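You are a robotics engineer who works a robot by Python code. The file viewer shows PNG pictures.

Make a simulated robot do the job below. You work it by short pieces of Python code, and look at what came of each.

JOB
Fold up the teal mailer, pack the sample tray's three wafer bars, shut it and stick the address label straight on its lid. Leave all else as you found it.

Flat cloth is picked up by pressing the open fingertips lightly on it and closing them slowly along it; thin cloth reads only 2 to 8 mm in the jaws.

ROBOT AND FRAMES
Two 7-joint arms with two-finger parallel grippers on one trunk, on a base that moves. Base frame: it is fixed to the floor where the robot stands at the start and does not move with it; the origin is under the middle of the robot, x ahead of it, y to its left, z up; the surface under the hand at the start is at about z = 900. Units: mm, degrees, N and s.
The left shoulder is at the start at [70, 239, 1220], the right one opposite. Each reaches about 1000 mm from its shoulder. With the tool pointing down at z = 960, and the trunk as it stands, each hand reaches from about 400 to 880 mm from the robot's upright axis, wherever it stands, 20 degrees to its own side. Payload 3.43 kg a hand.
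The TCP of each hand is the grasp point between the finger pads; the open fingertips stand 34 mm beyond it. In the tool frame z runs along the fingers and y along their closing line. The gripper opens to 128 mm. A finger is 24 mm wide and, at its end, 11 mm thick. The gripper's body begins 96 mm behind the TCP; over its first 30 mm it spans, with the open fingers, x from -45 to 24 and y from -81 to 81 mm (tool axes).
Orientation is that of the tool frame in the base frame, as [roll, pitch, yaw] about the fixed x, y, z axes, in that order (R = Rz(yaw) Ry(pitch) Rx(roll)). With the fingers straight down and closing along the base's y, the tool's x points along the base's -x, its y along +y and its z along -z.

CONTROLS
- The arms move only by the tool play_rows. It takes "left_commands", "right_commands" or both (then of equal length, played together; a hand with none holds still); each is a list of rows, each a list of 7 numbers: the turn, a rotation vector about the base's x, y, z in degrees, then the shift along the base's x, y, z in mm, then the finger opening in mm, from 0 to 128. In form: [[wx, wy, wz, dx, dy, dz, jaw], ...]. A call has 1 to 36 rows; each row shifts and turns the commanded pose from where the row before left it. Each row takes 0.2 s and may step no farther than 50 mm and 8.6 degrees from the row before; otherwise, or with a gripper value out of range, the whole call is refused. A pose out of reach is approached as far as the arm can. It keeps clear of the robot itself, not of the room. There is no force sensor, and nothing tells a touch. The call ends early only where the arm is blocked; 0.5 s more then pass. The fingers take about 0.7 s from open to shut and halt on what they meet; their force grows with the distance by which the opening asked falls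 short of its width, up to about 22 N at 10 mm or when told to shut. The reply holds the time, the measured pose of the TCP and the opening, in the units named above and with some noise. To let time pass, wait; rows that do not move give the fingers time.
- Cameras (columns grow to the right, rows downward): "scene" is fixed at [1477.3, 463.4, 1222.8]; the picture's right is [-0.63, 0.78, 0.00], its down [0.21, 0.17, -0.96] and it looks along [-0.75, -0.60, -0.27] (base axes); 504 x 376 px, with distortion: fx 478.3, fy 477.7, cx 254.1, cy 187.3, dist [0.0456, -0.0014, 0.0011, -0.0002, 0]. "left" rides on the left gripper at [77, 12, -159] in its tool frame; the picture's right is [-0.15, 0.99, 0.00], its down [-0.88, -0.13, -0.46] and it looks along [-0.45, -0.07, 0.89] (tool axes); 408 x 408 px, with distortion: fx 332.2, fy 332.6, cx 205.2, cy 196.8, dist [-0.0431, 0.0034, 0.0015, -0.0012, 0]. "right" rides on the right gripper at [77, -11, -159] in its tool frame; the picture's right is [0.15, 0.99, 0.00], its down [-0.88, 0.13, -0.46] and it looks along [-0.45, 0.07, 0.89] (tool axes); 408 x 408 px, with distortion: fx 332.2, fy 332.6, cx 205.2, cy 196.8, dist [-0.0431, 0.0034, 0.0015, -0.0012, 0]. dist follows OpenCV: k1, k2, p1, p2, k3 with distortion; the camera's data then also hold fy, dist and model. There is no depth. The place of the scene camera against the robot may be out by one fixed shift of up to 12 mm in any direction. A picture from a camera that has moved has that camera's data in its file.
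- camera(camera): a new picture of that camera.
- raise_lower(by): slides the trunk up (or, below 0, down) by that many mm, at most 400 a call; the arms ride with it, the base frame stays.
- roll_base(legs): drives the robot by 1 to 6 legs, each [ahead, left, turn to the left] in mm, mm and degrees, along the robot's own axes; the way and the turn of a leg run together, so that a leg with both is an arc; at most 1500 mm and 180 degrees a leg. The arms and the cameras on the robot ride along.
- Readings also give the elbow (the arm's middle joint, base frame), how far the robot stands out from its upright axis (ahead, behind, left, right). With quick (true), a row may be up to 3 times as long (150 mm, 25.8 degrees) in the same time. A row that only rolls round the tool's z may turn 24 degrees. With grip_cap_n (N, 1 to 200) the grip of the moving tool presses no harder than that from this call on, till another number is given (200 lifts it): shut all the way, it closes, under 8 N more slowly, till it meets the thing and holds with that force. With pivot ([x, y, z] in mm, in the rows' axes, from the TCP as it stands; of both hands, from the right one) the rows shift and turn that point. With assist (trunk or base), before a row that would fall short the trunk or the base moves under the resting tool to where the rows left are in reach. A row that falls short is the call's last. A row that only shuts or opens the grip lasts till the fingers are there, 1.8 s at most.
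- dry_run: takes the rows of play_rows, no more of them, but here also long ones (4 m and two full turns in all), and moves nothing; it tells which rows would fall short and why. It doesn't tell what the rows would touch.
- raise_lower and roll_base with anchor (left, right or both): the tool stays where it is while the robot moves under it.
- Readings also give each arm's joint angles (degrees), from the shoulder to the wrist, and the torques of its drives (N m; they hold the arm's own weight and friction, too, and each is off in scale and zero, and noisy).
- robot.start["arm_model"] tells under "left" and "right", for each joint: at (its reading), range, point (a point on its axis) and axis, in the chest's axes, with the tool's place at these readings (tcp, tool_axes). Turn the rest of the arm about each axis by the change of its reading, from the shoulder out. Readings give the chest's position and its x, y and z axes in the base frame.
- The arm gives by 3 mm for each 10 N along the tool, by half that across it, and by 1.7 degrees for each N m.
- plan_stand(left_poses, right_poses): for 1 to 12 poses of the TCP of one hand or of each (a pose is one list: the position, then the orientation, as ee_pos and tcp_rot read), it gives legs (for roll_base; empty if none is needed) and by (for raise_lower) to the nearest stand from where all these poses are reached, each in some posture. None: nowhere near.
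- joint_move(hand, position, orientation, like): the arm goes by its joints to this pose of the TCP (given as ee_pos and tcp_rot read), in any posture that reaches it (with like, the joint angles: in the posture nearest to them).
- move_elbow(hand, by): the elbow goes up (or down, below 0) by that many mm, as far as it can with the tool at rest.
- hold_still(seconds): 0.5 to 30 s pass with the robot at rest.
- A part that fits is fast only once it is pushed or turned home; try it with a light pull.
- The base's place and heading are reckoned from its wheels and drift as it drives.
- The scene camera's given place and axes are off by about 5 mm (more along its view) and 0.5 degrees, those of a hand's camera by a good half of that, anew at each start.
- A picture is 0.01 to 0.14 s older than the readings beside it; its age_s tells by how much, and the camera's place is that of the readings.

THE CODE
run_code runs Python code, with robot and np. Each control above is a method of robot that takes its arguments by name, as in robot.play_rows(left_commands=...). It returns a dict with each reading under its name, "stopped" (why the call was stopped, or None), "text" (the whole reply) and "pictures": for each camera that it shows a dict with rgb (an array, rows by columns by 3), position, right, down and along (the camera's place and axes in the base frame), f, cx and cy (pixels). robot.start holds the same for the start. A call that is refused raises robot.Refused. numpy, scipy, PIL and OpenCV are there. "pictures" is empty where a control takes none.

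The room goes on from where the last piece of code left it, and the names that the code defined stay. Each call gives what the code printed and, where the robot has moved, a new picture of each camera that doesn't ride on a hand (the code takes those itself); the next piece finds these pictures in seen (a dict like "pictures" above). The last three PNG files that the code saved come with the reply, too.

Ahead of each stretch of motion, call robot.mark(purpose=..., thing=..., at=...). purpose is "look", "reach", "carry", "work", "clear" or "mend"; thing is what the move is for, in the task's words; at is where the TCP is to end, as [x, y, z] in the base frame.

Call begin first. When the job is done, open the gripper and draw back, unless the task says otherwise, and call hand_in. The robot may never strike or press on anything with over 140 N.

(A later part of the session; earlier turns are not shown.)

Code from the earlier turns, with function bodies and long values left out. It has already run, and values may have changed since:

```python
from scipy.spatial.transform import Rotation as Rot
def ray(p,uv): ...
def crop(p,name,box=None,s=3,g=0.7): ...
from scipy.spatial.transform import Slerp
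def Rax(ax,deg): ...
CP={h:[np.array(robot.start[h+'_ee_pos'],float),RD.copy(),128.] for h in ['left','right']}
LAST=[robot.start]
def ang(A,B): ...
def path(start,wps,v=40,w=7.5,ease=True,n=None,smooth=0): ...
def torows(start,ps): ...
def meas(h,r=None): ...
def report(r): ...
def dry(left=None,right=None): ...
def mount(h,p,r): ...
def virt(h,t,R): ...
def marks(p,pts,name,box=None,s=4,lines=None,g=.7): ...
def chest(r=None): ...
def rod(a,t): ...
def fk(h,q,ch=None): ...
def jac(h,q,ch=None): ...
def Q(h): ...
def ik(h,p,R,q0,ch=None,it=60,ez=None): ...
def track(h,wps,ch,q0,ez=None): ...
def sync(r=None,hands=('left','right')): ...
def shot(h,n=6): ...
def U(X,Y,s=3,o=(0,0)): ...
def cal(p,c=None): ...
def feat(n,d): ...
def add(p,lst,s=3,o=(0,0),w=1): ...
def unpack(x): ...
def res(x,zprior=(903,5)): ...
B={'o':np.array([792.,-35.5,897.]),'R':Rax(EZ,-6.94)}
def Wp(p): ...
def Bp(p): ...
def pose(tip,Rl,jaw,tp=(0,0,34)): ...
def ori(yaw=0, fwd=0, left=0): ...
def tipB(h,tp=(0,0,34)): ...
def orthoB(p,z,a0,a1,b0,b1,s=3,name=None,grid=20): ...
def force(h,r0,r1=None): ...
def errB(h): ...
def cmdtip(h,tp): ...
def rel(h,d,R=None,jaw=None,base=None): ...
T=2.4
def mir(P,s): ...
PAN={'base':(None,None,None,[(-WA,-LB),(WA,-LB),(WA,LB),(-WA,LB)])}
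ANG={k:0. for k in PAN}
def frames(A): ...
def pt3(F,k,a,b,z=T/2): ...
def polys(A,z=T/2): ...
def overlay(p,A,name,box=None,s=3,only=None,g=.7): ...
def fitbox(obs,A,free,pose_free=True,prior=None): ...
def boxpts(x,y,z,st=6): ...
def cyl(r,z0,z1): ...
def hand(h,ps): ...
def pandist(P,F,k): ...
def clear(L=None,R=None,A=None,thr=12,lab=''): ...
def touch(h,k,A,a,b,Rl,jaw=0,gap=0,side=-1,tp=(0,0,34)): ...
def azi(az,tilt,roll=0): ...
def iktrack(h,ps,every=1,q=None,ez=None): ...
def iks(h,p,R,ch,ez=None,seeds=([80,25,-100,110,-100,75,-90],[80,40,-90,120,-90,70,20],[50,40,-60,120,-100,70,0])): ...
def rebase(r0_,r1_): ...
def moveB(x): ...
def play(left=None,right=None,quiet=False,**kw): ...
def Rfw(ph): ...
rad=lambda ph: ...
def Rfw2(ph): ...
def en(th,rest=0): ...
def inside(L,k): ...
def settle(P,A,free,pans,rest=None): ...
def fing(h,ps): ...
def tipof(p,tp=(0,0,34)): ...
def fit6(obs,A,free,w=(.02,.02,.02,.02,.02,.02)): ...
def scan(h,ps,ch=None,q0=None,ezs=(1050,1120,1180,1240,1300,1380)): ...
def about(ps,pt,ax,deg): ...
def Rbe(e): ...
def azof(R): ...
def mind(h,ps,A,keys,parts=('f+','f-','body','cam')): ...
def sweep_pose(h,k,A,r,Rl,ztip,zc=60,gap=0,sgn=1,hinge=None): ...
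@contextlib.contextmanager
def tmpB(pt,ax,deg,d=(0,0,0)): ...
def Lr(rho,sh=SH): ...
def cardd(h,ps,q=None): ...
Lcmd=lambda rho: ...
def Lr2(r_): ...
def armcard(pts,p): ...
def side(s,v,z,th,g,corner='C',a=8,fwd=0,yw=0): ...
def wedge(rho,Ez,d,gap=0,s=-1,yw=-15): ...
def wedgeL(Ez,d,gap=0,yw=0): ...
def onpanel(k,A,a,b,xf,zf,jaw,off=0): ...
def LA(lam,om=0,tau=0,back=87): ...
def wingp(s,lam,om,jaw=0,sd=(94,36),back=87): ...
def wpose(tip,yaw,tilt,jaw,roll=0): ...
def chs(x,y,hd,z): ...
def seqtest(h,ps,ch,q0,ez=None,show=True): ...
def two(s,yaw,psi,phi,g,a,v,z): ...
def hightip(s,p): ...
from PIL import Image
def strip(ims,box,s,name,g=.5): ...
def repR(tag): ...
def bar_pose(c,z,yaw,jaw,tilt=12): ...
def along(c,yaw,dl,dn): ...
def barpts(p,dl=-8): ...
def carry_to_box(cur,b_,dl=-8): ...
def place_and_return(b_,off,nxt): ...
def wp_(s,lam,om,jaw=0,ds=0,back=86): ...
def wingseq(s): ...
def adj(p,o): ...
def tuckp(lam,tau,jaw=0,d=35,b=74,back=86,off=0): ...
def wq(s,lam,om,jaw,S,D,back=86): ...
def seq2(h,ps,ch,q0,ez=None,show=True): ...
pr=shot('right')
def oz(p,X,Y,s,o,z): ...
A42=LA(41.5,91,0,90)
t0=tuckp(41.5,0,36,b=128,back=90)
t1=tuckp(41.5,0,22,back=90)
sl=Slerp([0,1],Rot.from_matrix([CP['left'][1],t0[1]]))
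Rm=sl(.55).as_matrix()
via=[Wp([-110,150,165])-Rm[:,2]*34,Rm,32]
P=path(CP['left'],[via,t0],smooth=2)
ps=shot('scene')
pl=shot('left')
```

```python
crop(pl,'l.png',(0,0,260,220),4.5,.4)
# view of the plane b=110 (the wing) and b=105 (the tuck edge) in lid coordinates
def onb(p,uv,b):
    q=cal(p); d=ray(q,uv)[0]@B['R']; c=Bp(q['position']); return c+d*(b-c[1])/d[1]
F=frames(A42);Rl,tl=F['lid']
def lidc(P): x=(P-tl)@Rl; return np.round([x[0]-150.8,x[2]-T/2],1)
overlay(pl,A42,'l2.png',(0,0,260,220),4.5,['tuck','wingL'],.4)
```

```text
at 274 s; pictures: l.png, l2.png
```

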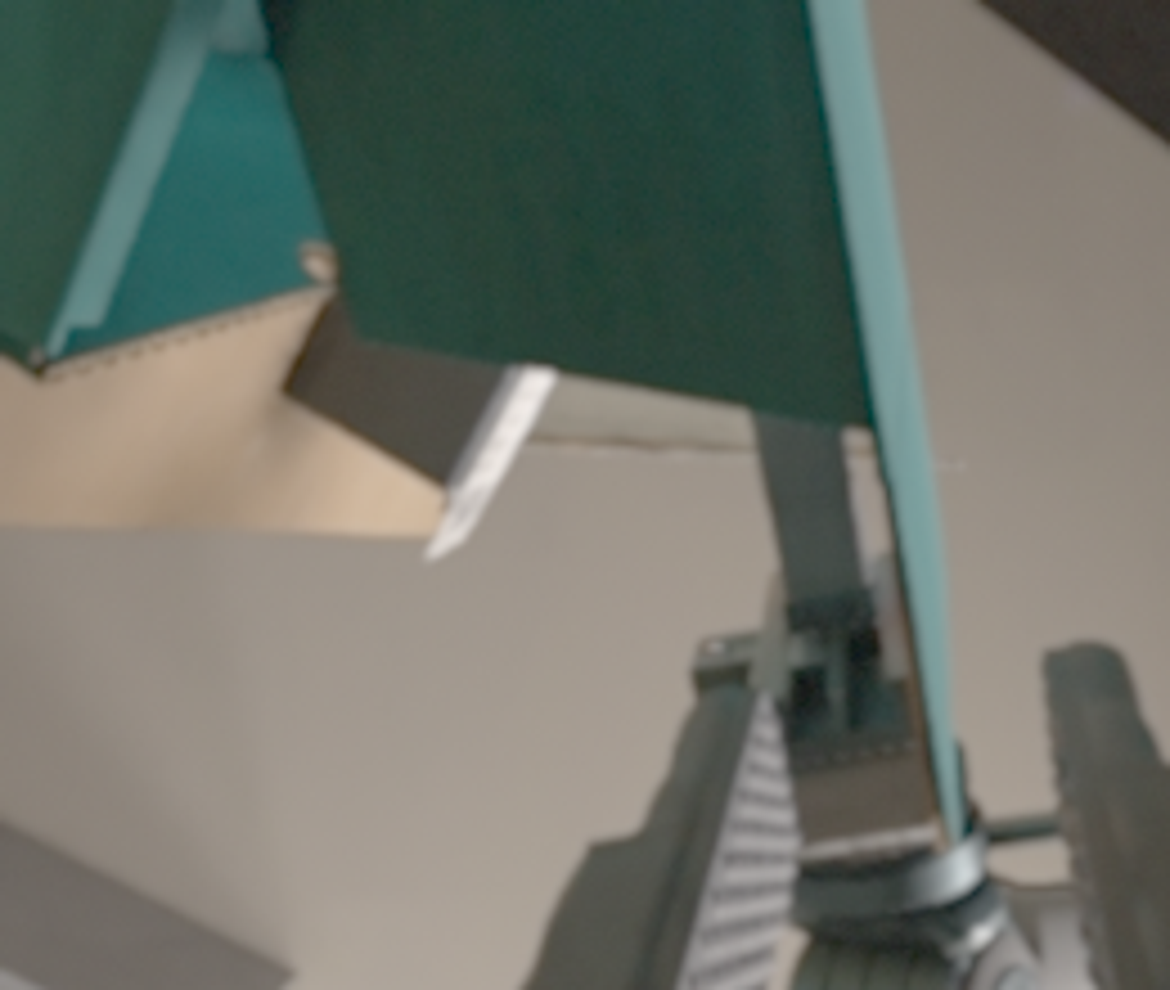

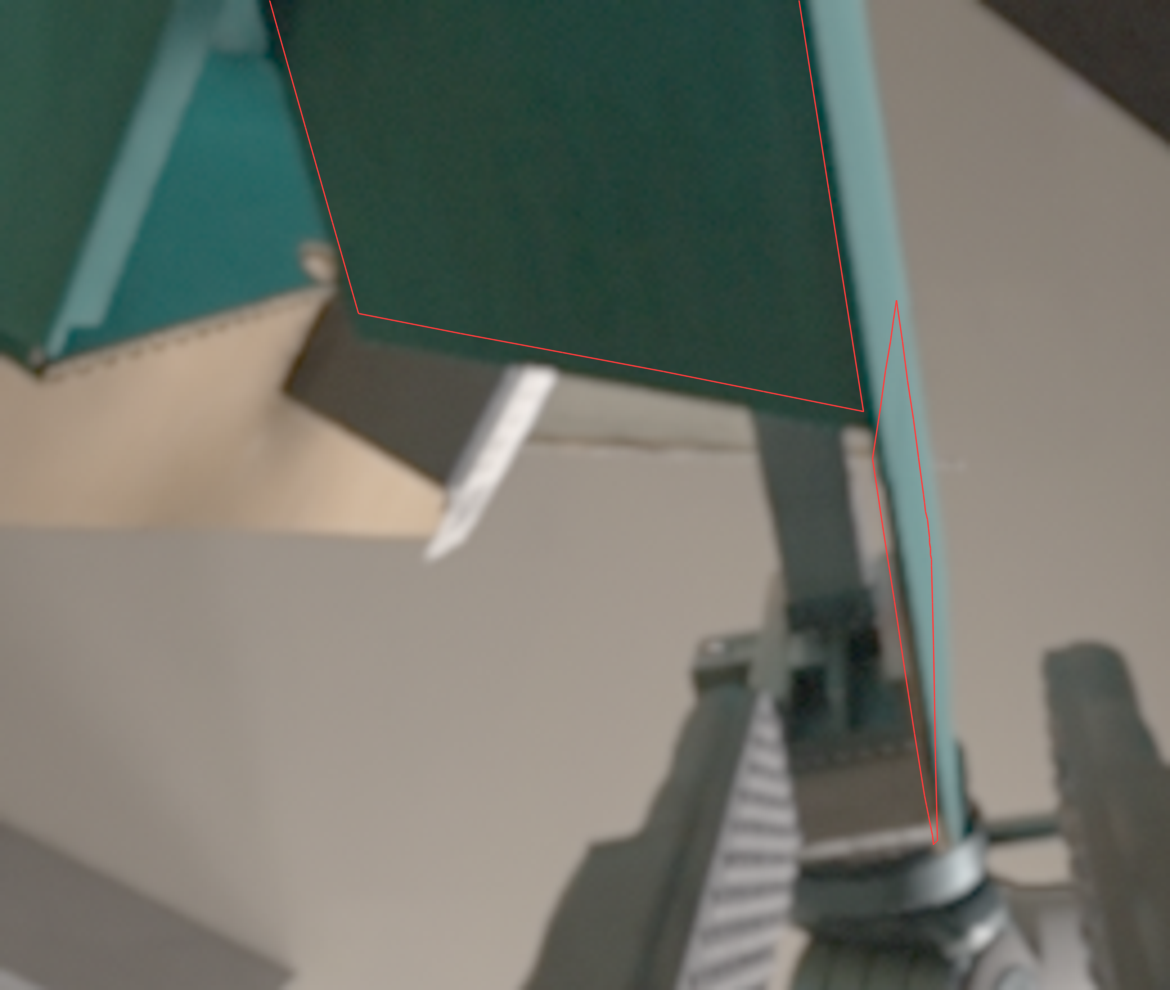

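```python
PAN['wingL']=(*PAN['wingL'][:3],[(152,109.5),(156,124),(168,140),(188,158),(213,174),(272,174),(294,109.5)])
PAN['wingR']=(*PAN['wingR'][:3],[(x,-y) for x,y in PAN['wingL'][3]])
DT=42
t1=tuckp(42.3,0,20,d=DT,b=76,back=90)
play(left=path(CP['left'],[t1],v=25),quiet=True)
r=play(left=[[t1[0],t1[1],0]])
pl=shot('left');pr=shot('right')
overlay(pl,A42,'l.png',None,2.2,['lid','tuck','front','outL','wingL'],.5)
overlay(pr,A42,'r.png',None,2.2,['lid','tuck','back','front','outR','inR','wingR'])
# plan the right hand's way off its wing to a waiting place beside the right wall
rw1=[CP['right'][0],CP['right'][1],20]
rw2=rel('right',[-48,0,4],jaw=22)
rw3=rel('right',[-56,-45,8],jaw=18)
wait=pose([-66,-168,118],azi(0,8,270),0)
PR=path(rw1,[rw2,rw3,wait],smooth=1)
print(len(PR),[int(mind('right',p,A42,['lid','tuck','wingR','outR','front'])) for p in PR])
iktrack('right',PR,3); cardd('right',PR[::3])
```

```text
left pos [ 694.1  157.  1105.4] err [-0.5  1.4 -0.5] rot err [-0.1  0.2 -0. ] gap 2.0 q [ 63  44 -80  76  -8  57  27] elbow [ 407  548 1194]
right pos [ 710.1  -60.4 1042.4] err [-0.7 -0.3  0.4] rot err [-0.1  0.5 -0. ] gap 1.8 q [ 101   20 -128  112 -147   65  119] elbow [ 478 -330 1399]
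clock 275.9 stopped None chest [24.9, 52.5, 1335.4]
17 [7, 7, 21, 28, 27, 28, 28, 29, 31, 32, 35, 37, 39, 42, 44, 45, 46]
r 0 e0 [ 101   21 -127  115 -148   68  120] [ 479 -338 1392]
r 3 e0 [ 103   30 -128  123 -150   66  111] [ 452 -395 1401]
r 6 e0 [ 108   31 -131  118 -138   50   83] [ 440 -402 1433]
r 9 e0 [ 113   28 -137  112 -117   38   49] [ 440 -383 1469]
r 12 e0 [ 114   25 -137  103  -92   39    8] [ 446 -365 1477]
r 15 e0 [ 110   24 -130   95  -81   53  -24] [ 459 -354 1454]
r 16 e0 [ 109   23 -128   93  -80   56  -28] [ 462 -352 1448]
[(279, 283), (277, 234), (287, 223), (294, 226), (297, 251), (303, 265)] [ 645. -126. 1287.]
at 276 s; pictures: scene, l.png, r.png
```

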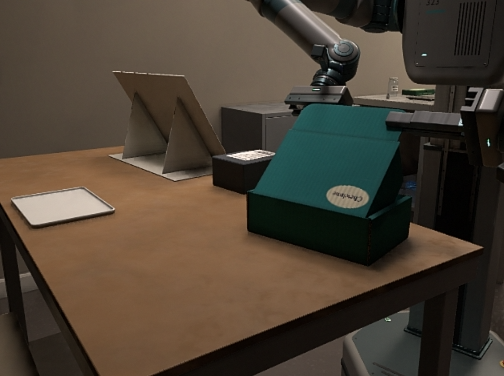

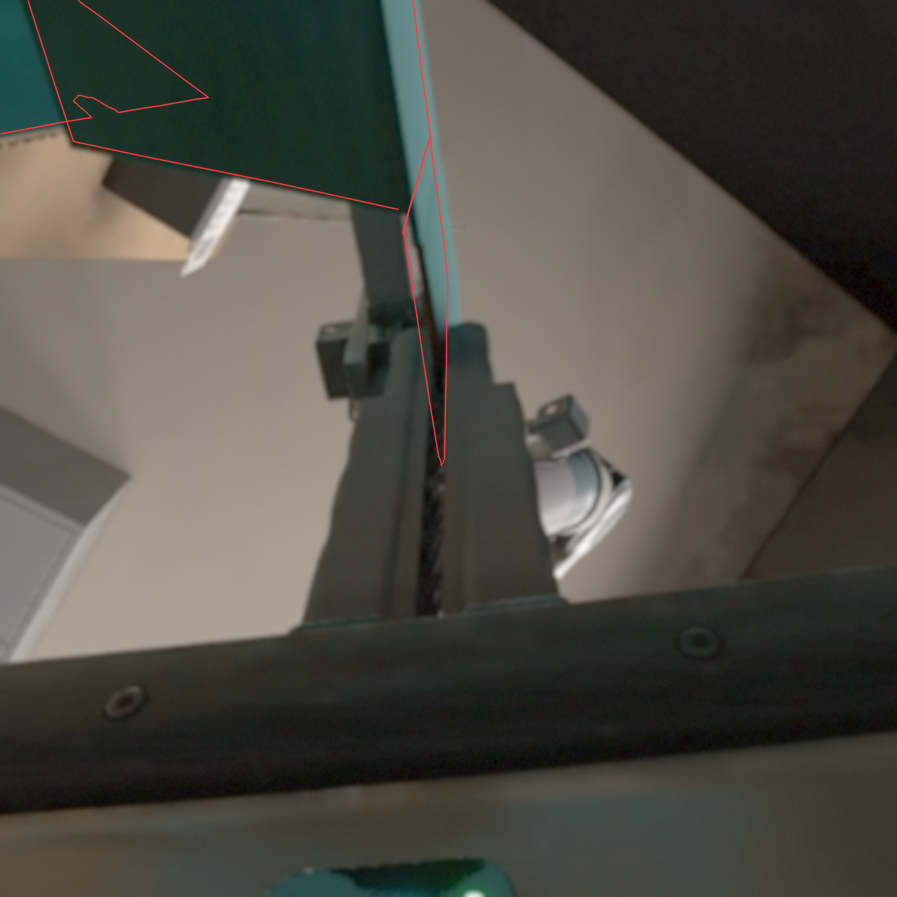

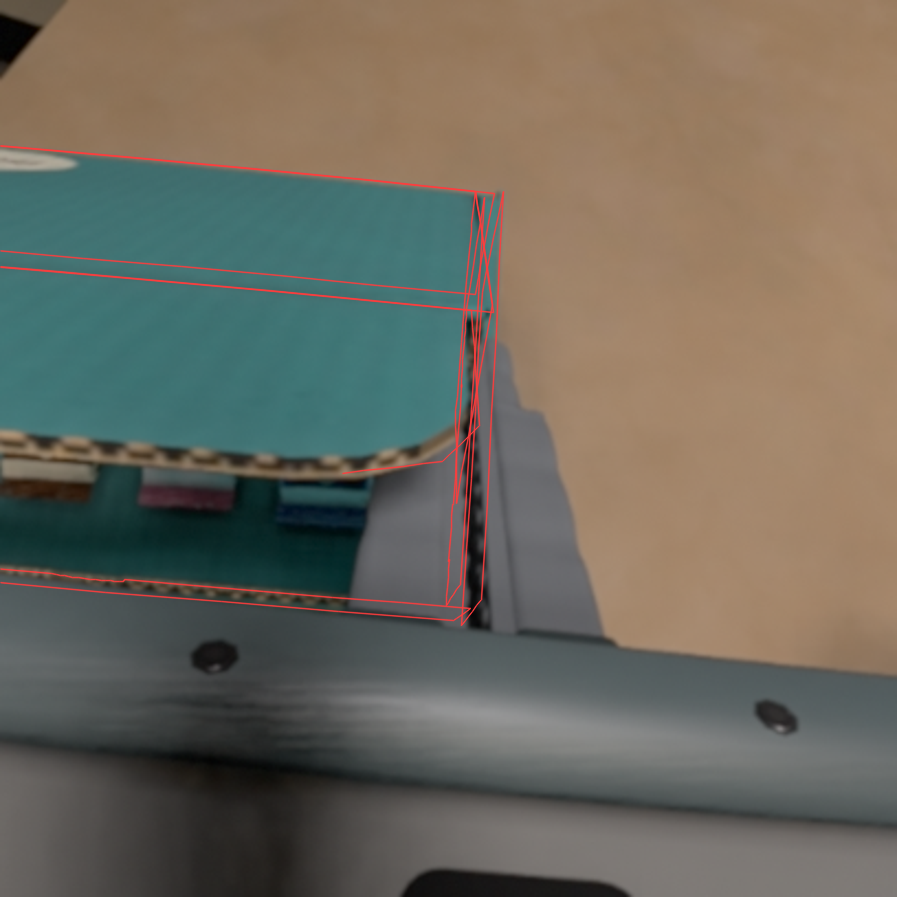

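```python
robot.mark(purpose='clear',thing='right wing of the mailer lid',at=wait[0].round().tolist())
play(right=[rw1]+PR[:4],quiet=True)
def fold(u): return tuckp(42.3+(31-42.3)*u,92*u,0,d=DT,b=76,back=90-5.5*min(1,u*1.3))
us=np.cumsum([.4,.8]+[1]*14+[.8,.4]);us/=us[-1]
PL=[fold(u) for u in us]
robot.mark(purpose='work',thing='fold the tuck flap of the mailer lid in',at=PL[-1][0].round().tolist())
play(left=PL,right=PR[4:])
A=LA(31,90,92,84.5)
ps=shot('scene');pl=shot('left');pr=shot('right')
overlay(pl,A,'l.png',None,2.4,['lid','tuck','front','outL','wingL'],.5)
overlay(pr,A,'r.png',None,2.4,['lid','tuck','back','front','outR','wingR'],.6)
overlay(ps,A,'s.png',(200,80,470,280),4,['lid','tuck','back','front','outL','wingL'],.55)
```

```text
left pos [ 694.8  154.9 1016.5] err [-0.1 -0.7 -0.6] rot err [ 0.   0.3 -0.1] gap 2.0 q [ 46  35 -56  65 -30  67 -72] elbow [ 382  500 1096]
right pos [ 683.4 -123.  1054.2] err [-0.5 -0.7  0.3] rot err [-0.1  0.1  0.1] gap 0.0 q [ 106   26 -123   94  -84   60  -27] elbow [ 457 -367 1434]
clock 282.0 stopped None chest [23.2, 52.4, 1336.8]
at 282 s; pictures: scene, l.png, r.png, s.png
```

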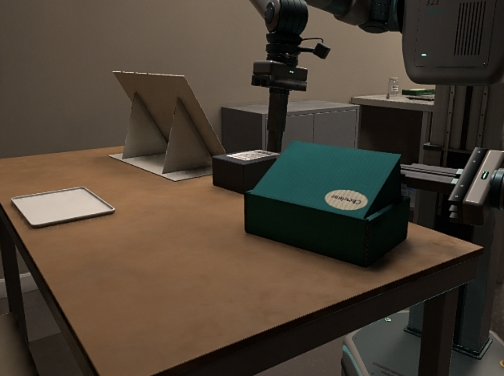

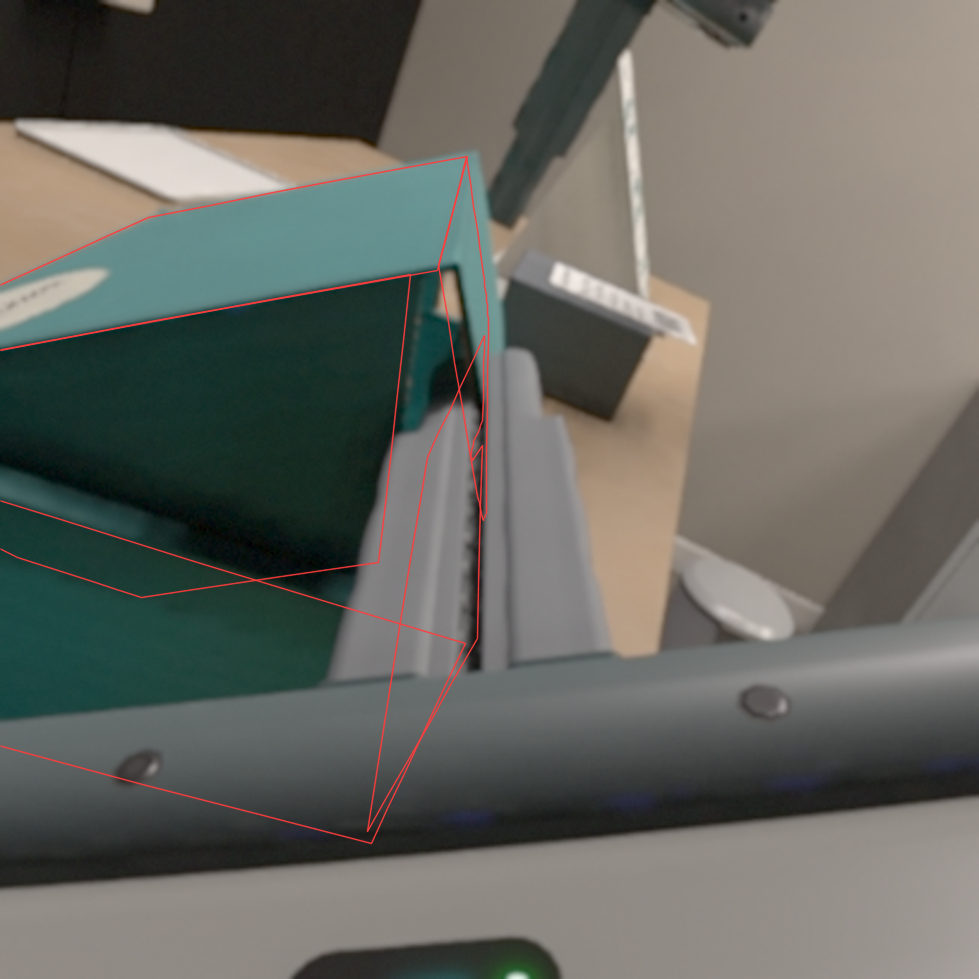

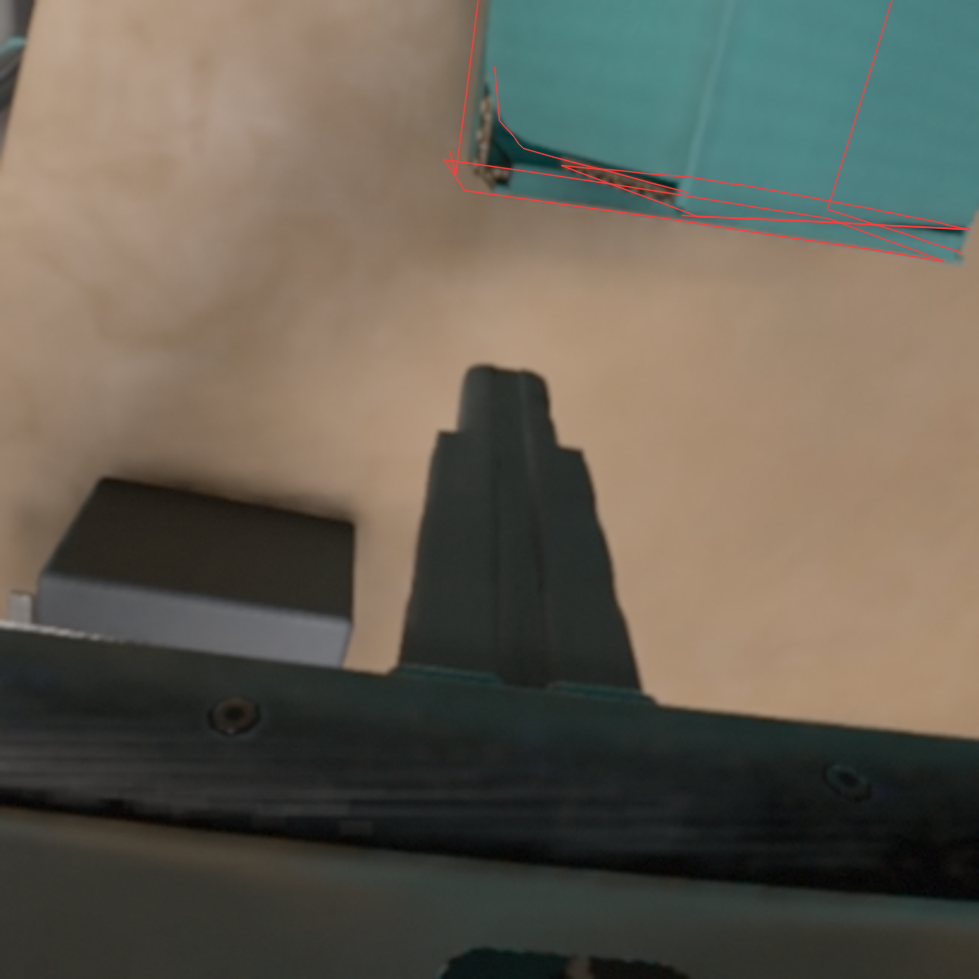

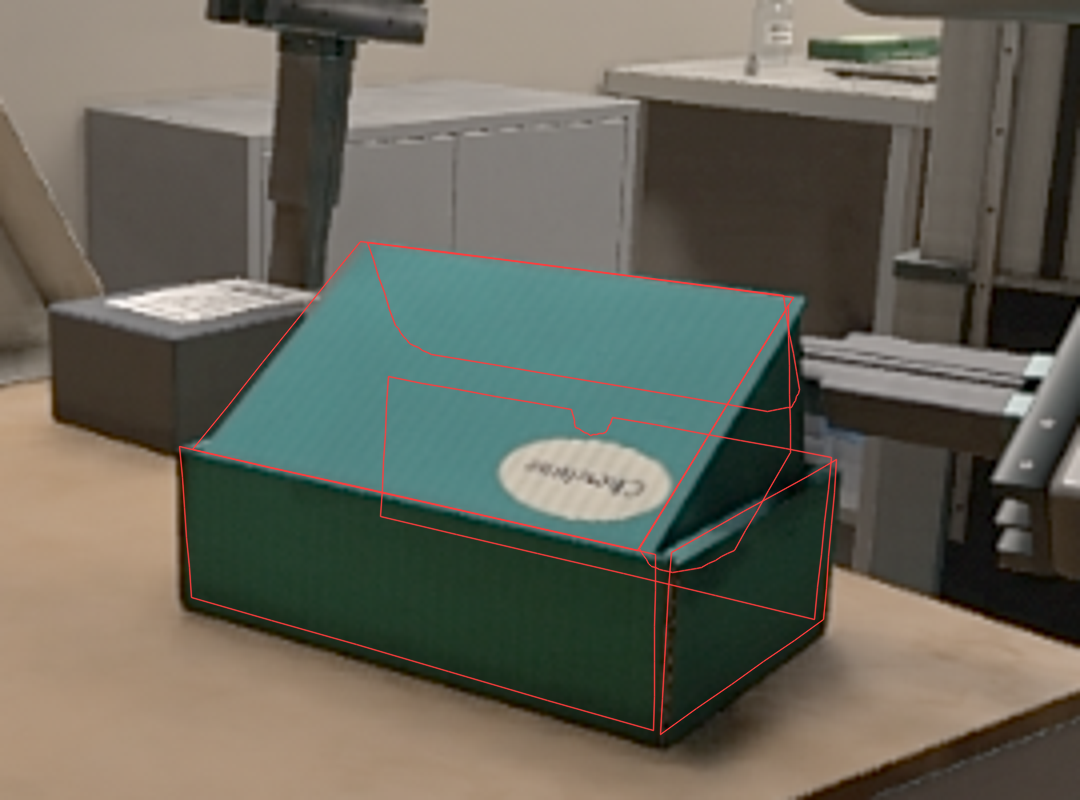

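```python
crop(pr,'r.png',(170,0,408,130),5,.5)
crop(pl,'l.png',(90,50,260,290),5,.45)
orthoB(pr,74,-110,110,-140,-40,5,'o.png',20)
print(Bp(cal(pr)['position']),Bp(cal(pl)['position']))
```

```text
[-106.2  -90.5  308.1] [-40.4 266.  189. ]
at 282 s; pictures: r.png, l.png, o.png
```

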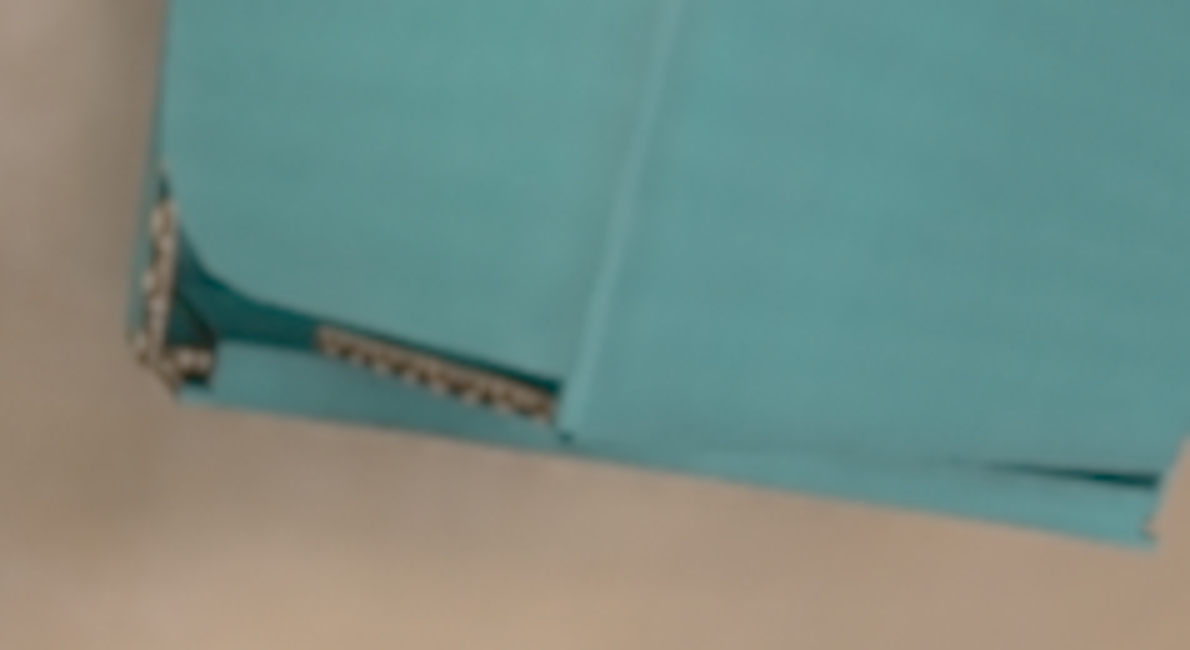

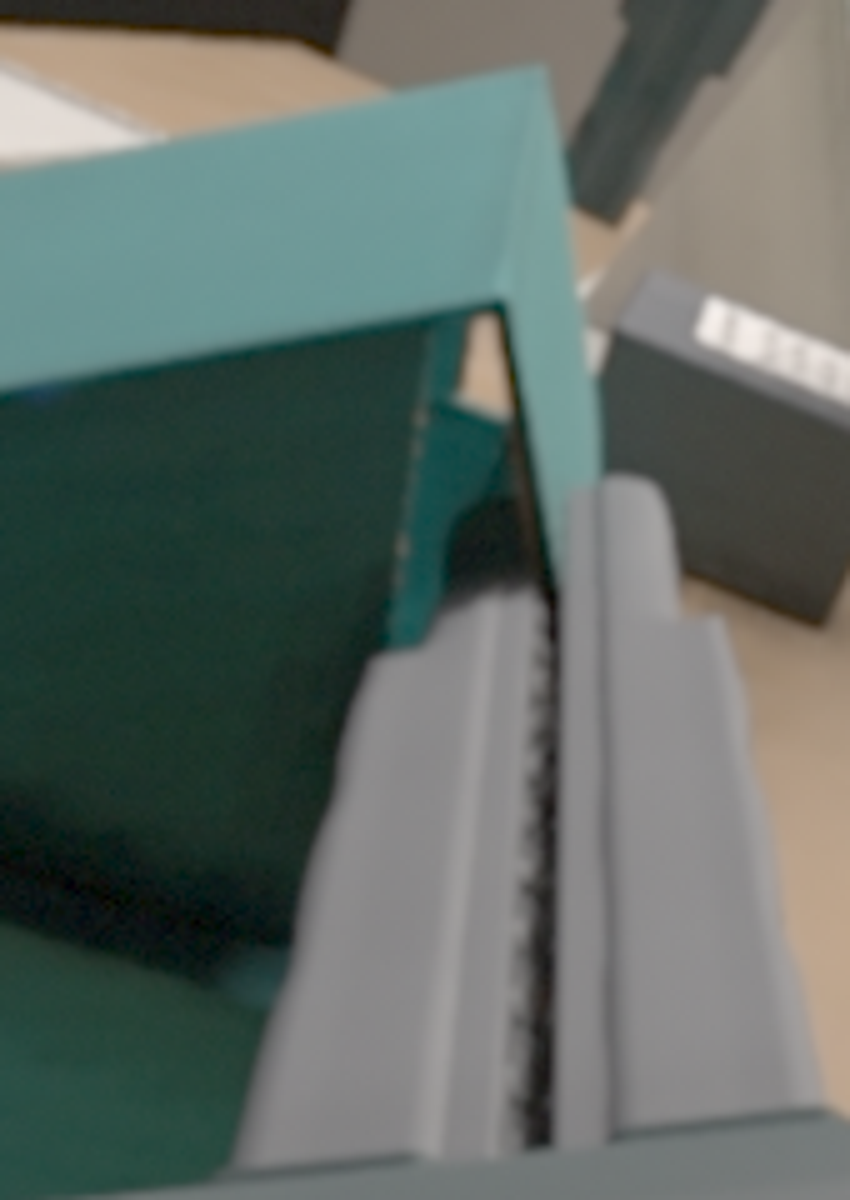

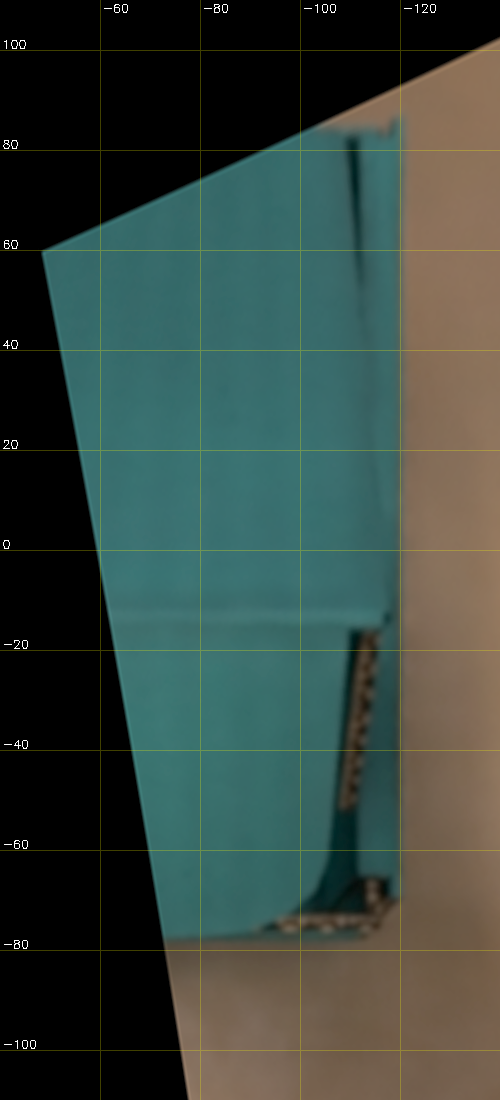

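```python
moveB([7.1,0,0]);B['o'][2]-=0.3
print(np.round(tuckp(31,92,0,DT,76,90)[0]-CP['left'][0],1))
PL=[tuckp(31-3*u,92+8*u,0,DT,76,90) for u in (.25,.65,.9,1)]
r0=LAST[0]; play(left=PL)
print('F',force('left',r0))
A=LA(28,90,100,90)
ps=shot('scene');pl=shot('left');pr=shot('right')
crop(pr,'r.png',(170,0,408,130),5,.5)
crop(pl,'l.png',(90,50,260,290),4,.45)
a=orthoB(pr,74,-110,110,-140,-40,4,None,20)
b=np.array(crop(ps,None,(220,110,460,280),4,.5));H=max(a.shape[0],b.shape[0])
Image.fromarray(np.hstack([np.pad(a,((0,H-a.shape[0]),(0,0),(0,0))),np.pad(b,((0,H-b.shape[0]),(0,0),(0,0)))])).save('o.png')
```

```text
B [764.3  44.5 902.2] -0.89
[-0.  0.  0.]
left pos [ 698.1  155.2 1006.8] err [-0.4 -0.3 -0.4] rot err [-0.1  0.4 -0.1] gap 2.0 q [ 45  33 -53  62 -32  69 -83] elbow [ 386  493 1086]
right pos [ 683.7 -123.  1054.1] err [-0.2 -0.7  0.2] rot err [-0.1  0.1  0.1] gap 0.0 q [ 106   26 -123   94  -84   60  -27] elbow [ 457 -367 1434]
clock 283.3 stopped None chest [23.5, 52.4, 1336.8]
F [-1.4 -0.8  2.1]
at 283 s; pictures: scene, r.png, l.png, o.png
```

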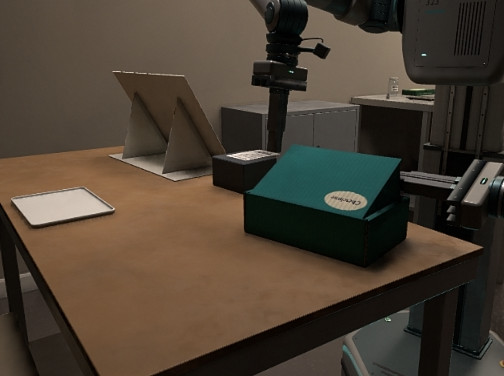

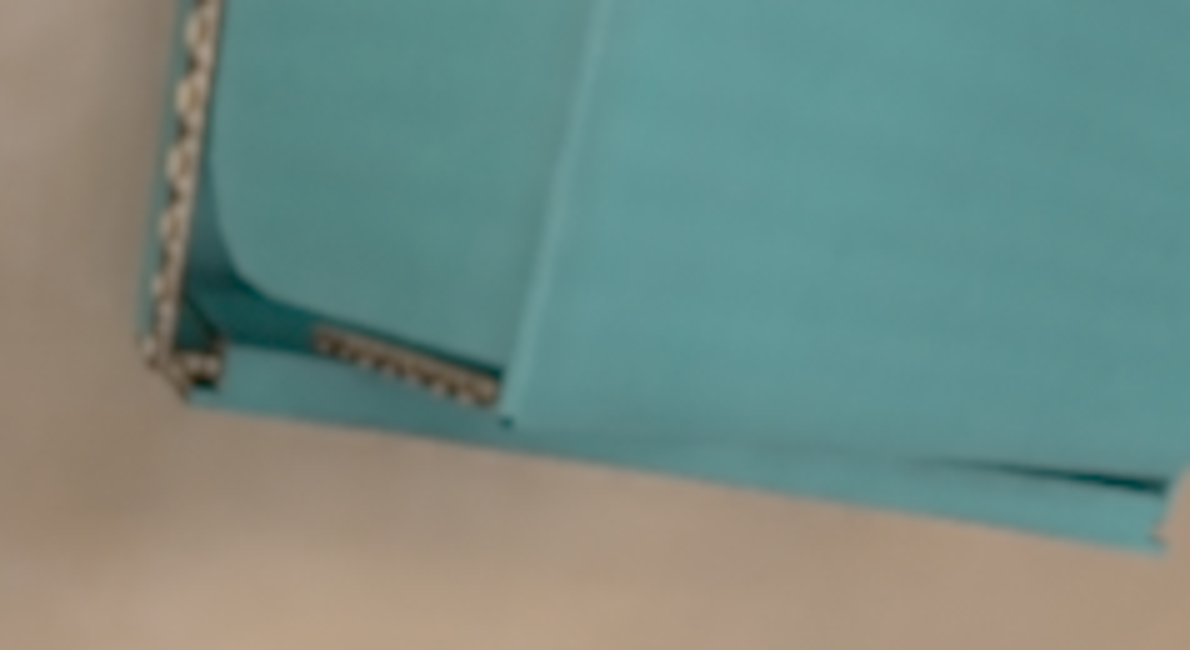

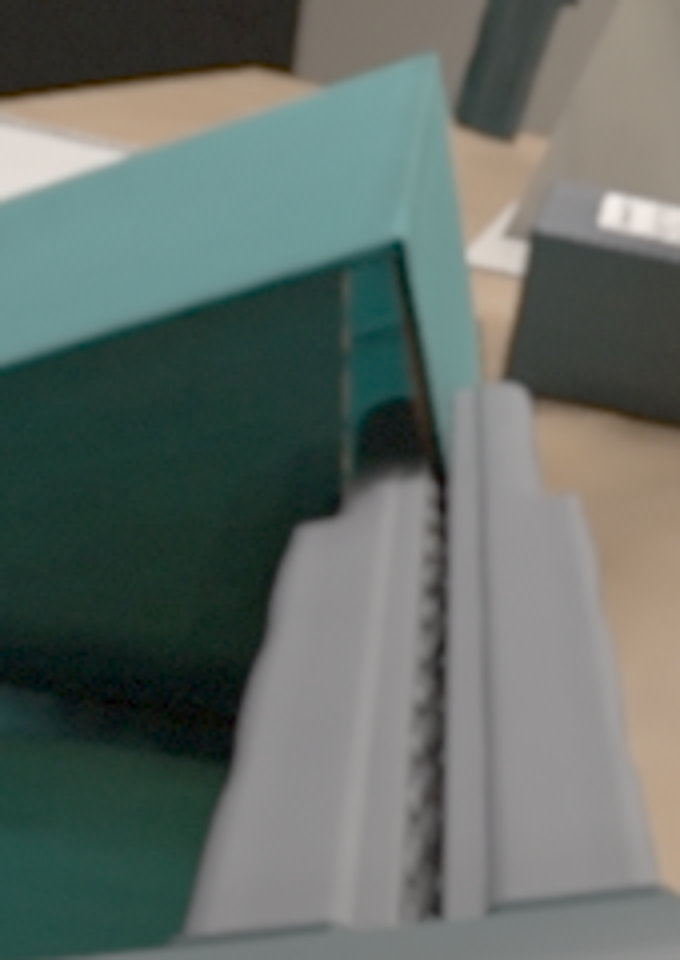

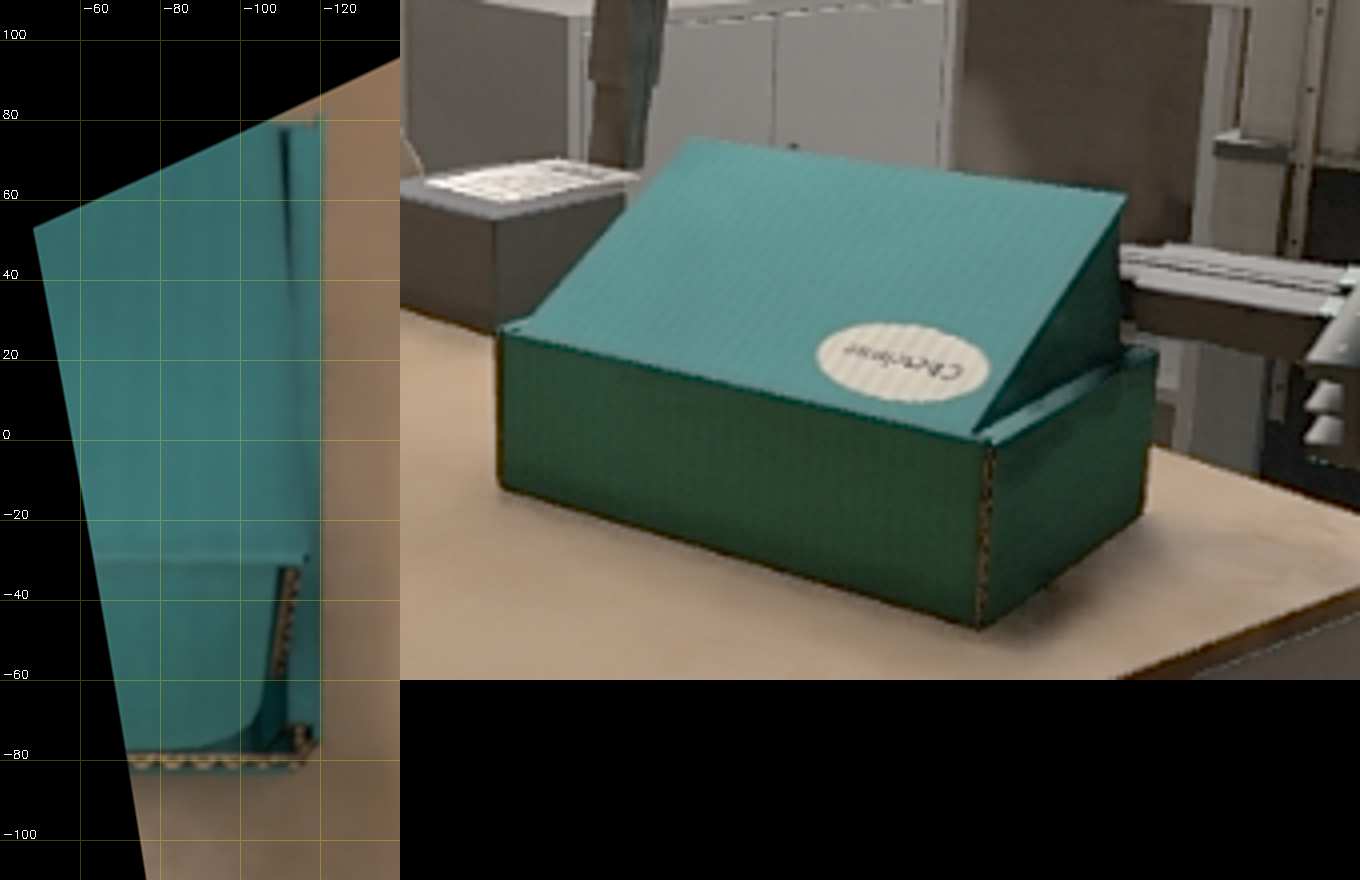

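```python
PL=[tuckp(28-1.3*u,100+2.7*u,0,DT,76,90) for u in (.6,1)]
r0=LAST[0]; play(left=PL)
print('F',force('left',r0))
ps=shot('scene');pl=shot('left');pr=shot('right',10)
crop(pr,'r.png',(180,0,300,100),9,.5)
crop(pl,'l.png',(90,50,260,290),4,.45)
a=orthoB(pr,74,-110,110,-140,-40,4,None,20)
b=np.array(crop(ps,None,(220,110,460,280),4,.5));H=max(a.shape[0],b.shape[0])
Image.fromarray(np.hstack([np.pad(a,((0,H-a.shape[0]),(0,0),(0,0))),np.pad(b,((0,H-b.shape[0]),(0,0),(0,0)))])).save('o.png')
```

```text
left pos [ 696.6  155.4 1001.6] err [-3.1 -0.1 -1.8] rot err [-0.   0.5 -0. ] gap 2.0 q [ 45  33 -52  61 -33  70 -87] elbow [ 385  489 1084]
right pos [ 683.7 -123.1 1054.1] err [-0.2 -0.8  0.2] rot err [-0.1  0.1  0.1] gap 0.0 q [ 106   26 -123   94  -84   60  -27] elbow [ 457 -367 1434]
clock 284.2 stopped None chest [23.4, 52.4, 1336.8]
F [-0.2  0.3 -1.4]
at 284 s; pictures: scene, r.png, l.png, o.png
```

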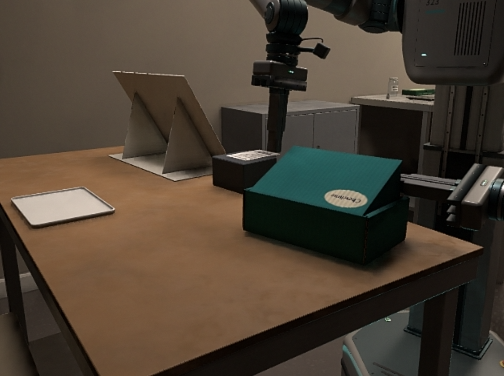

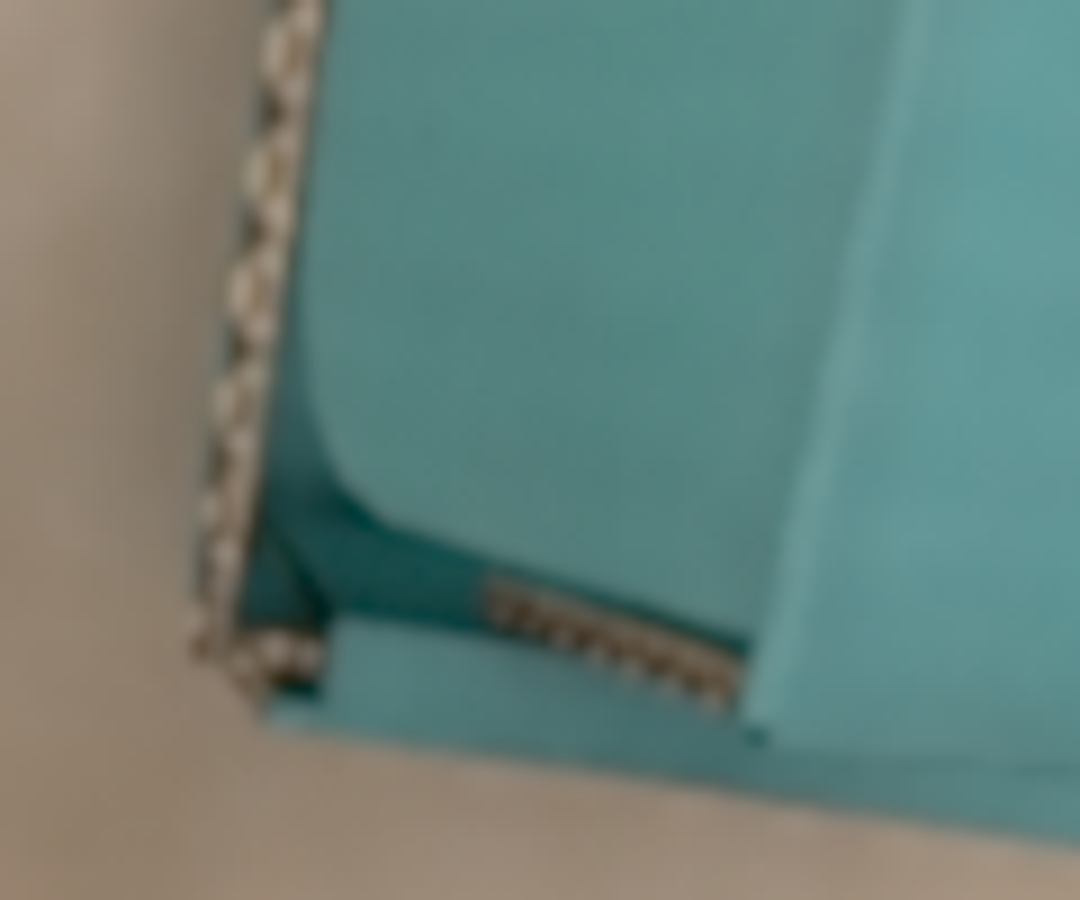

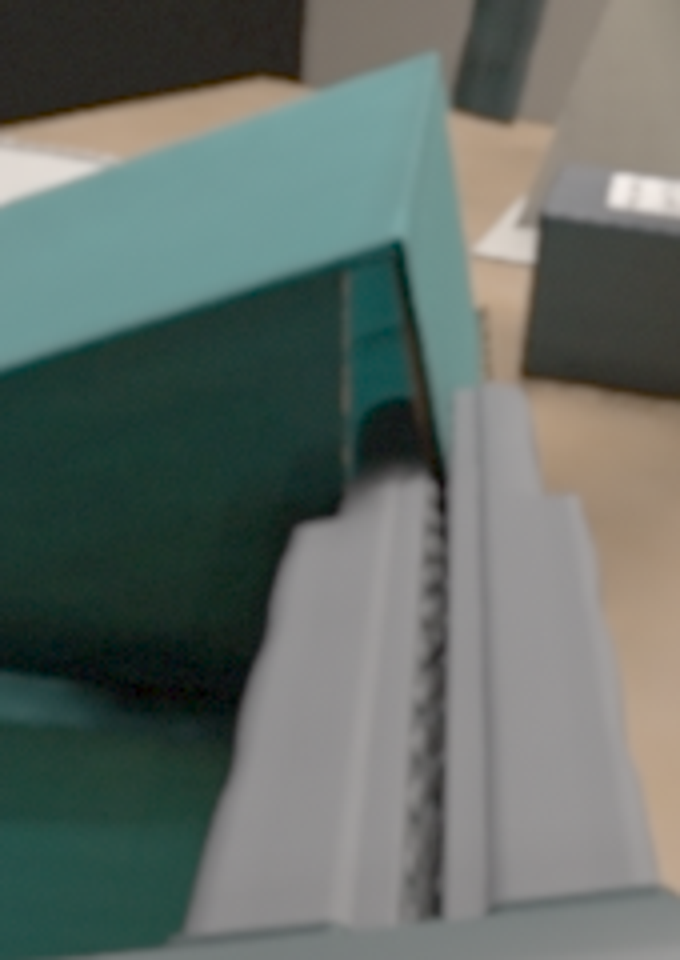

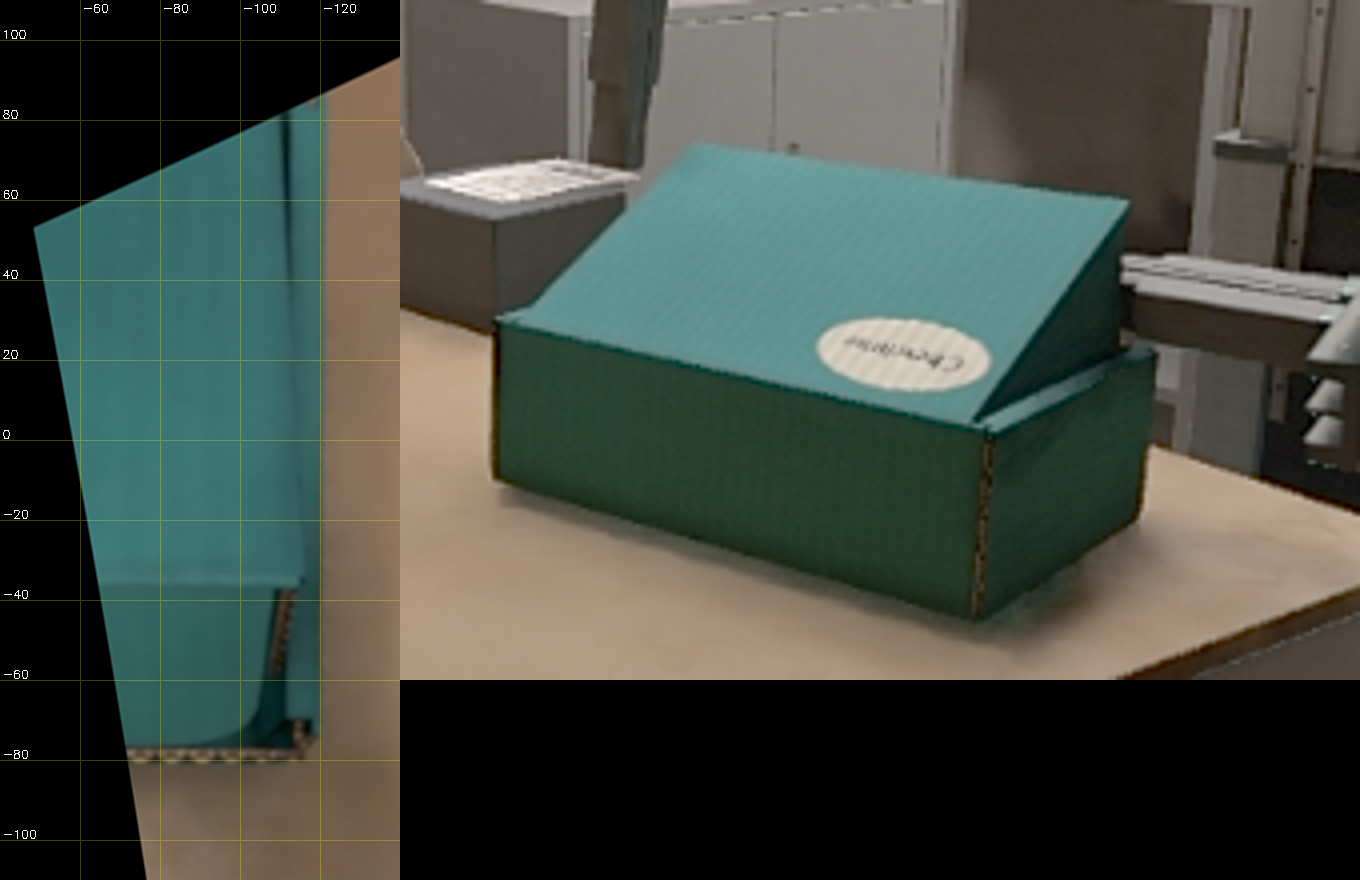

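```python
Ra=ori(270,2,3)
a0=pose([-54,-132,96],Ra,0); a1=pose([-54,-127,83],Ra,0)
robot.mark(purpose='reach',thing='right wall of the mailer, to steady it while the tuck goes in',at=a1[0].round().tolist())
A=LA(26,90,100,90)
P=path(CP['right'],[a0,a1],v=22)
print([int(mind('right',p,A,['lid','tuck','wingR'])) for p in P])
play(right=P)
print(tipB('right'))
ps=shot('scene');pr=shot('right',8)
crop(pr,'r.png',(100,20,408,230),4,.5)
tp=meas('right');pts=[tp[0]+tp[1]@np.array([x,y,34.]) for x,y in((12,11),(12,-11),(-12,-11),(-12,11),(12,11))]
print([Bp(p).round(1) for p in pts[:2]])
orthoB(pr,76,-110,110,-160,-60,5,'o.png',10)
```

```text
[37, 21, 7, 4]
left pos [ 696.3  155.3 1001.1] err [-3.4 -0.2 -2.3] rot err [-0.   0.4 -0. ] gap 2.0 q [ 44  33 -52  62 -33  70 -87] elbow [ 385  489 1084]
right pos [ 705.4  -84.  1017.1] err [-1.8 -0.6 -1.7] rot err [-0.1  0.  -0.3] gap 0.0 q [ 100   20 -120   81  -76   62  -36] elbow [ 480 -327 1391]
clock 285.5 stopped None chest [23.7, 52.6, 1336.8]
[ -55.8 -127.7   81.3]
[array([ -44.7, -115.7,   82.3]), array([ -66.7, -115.6,   81.5])]
at 285 s; pictures: scene, r.png, o.png
```

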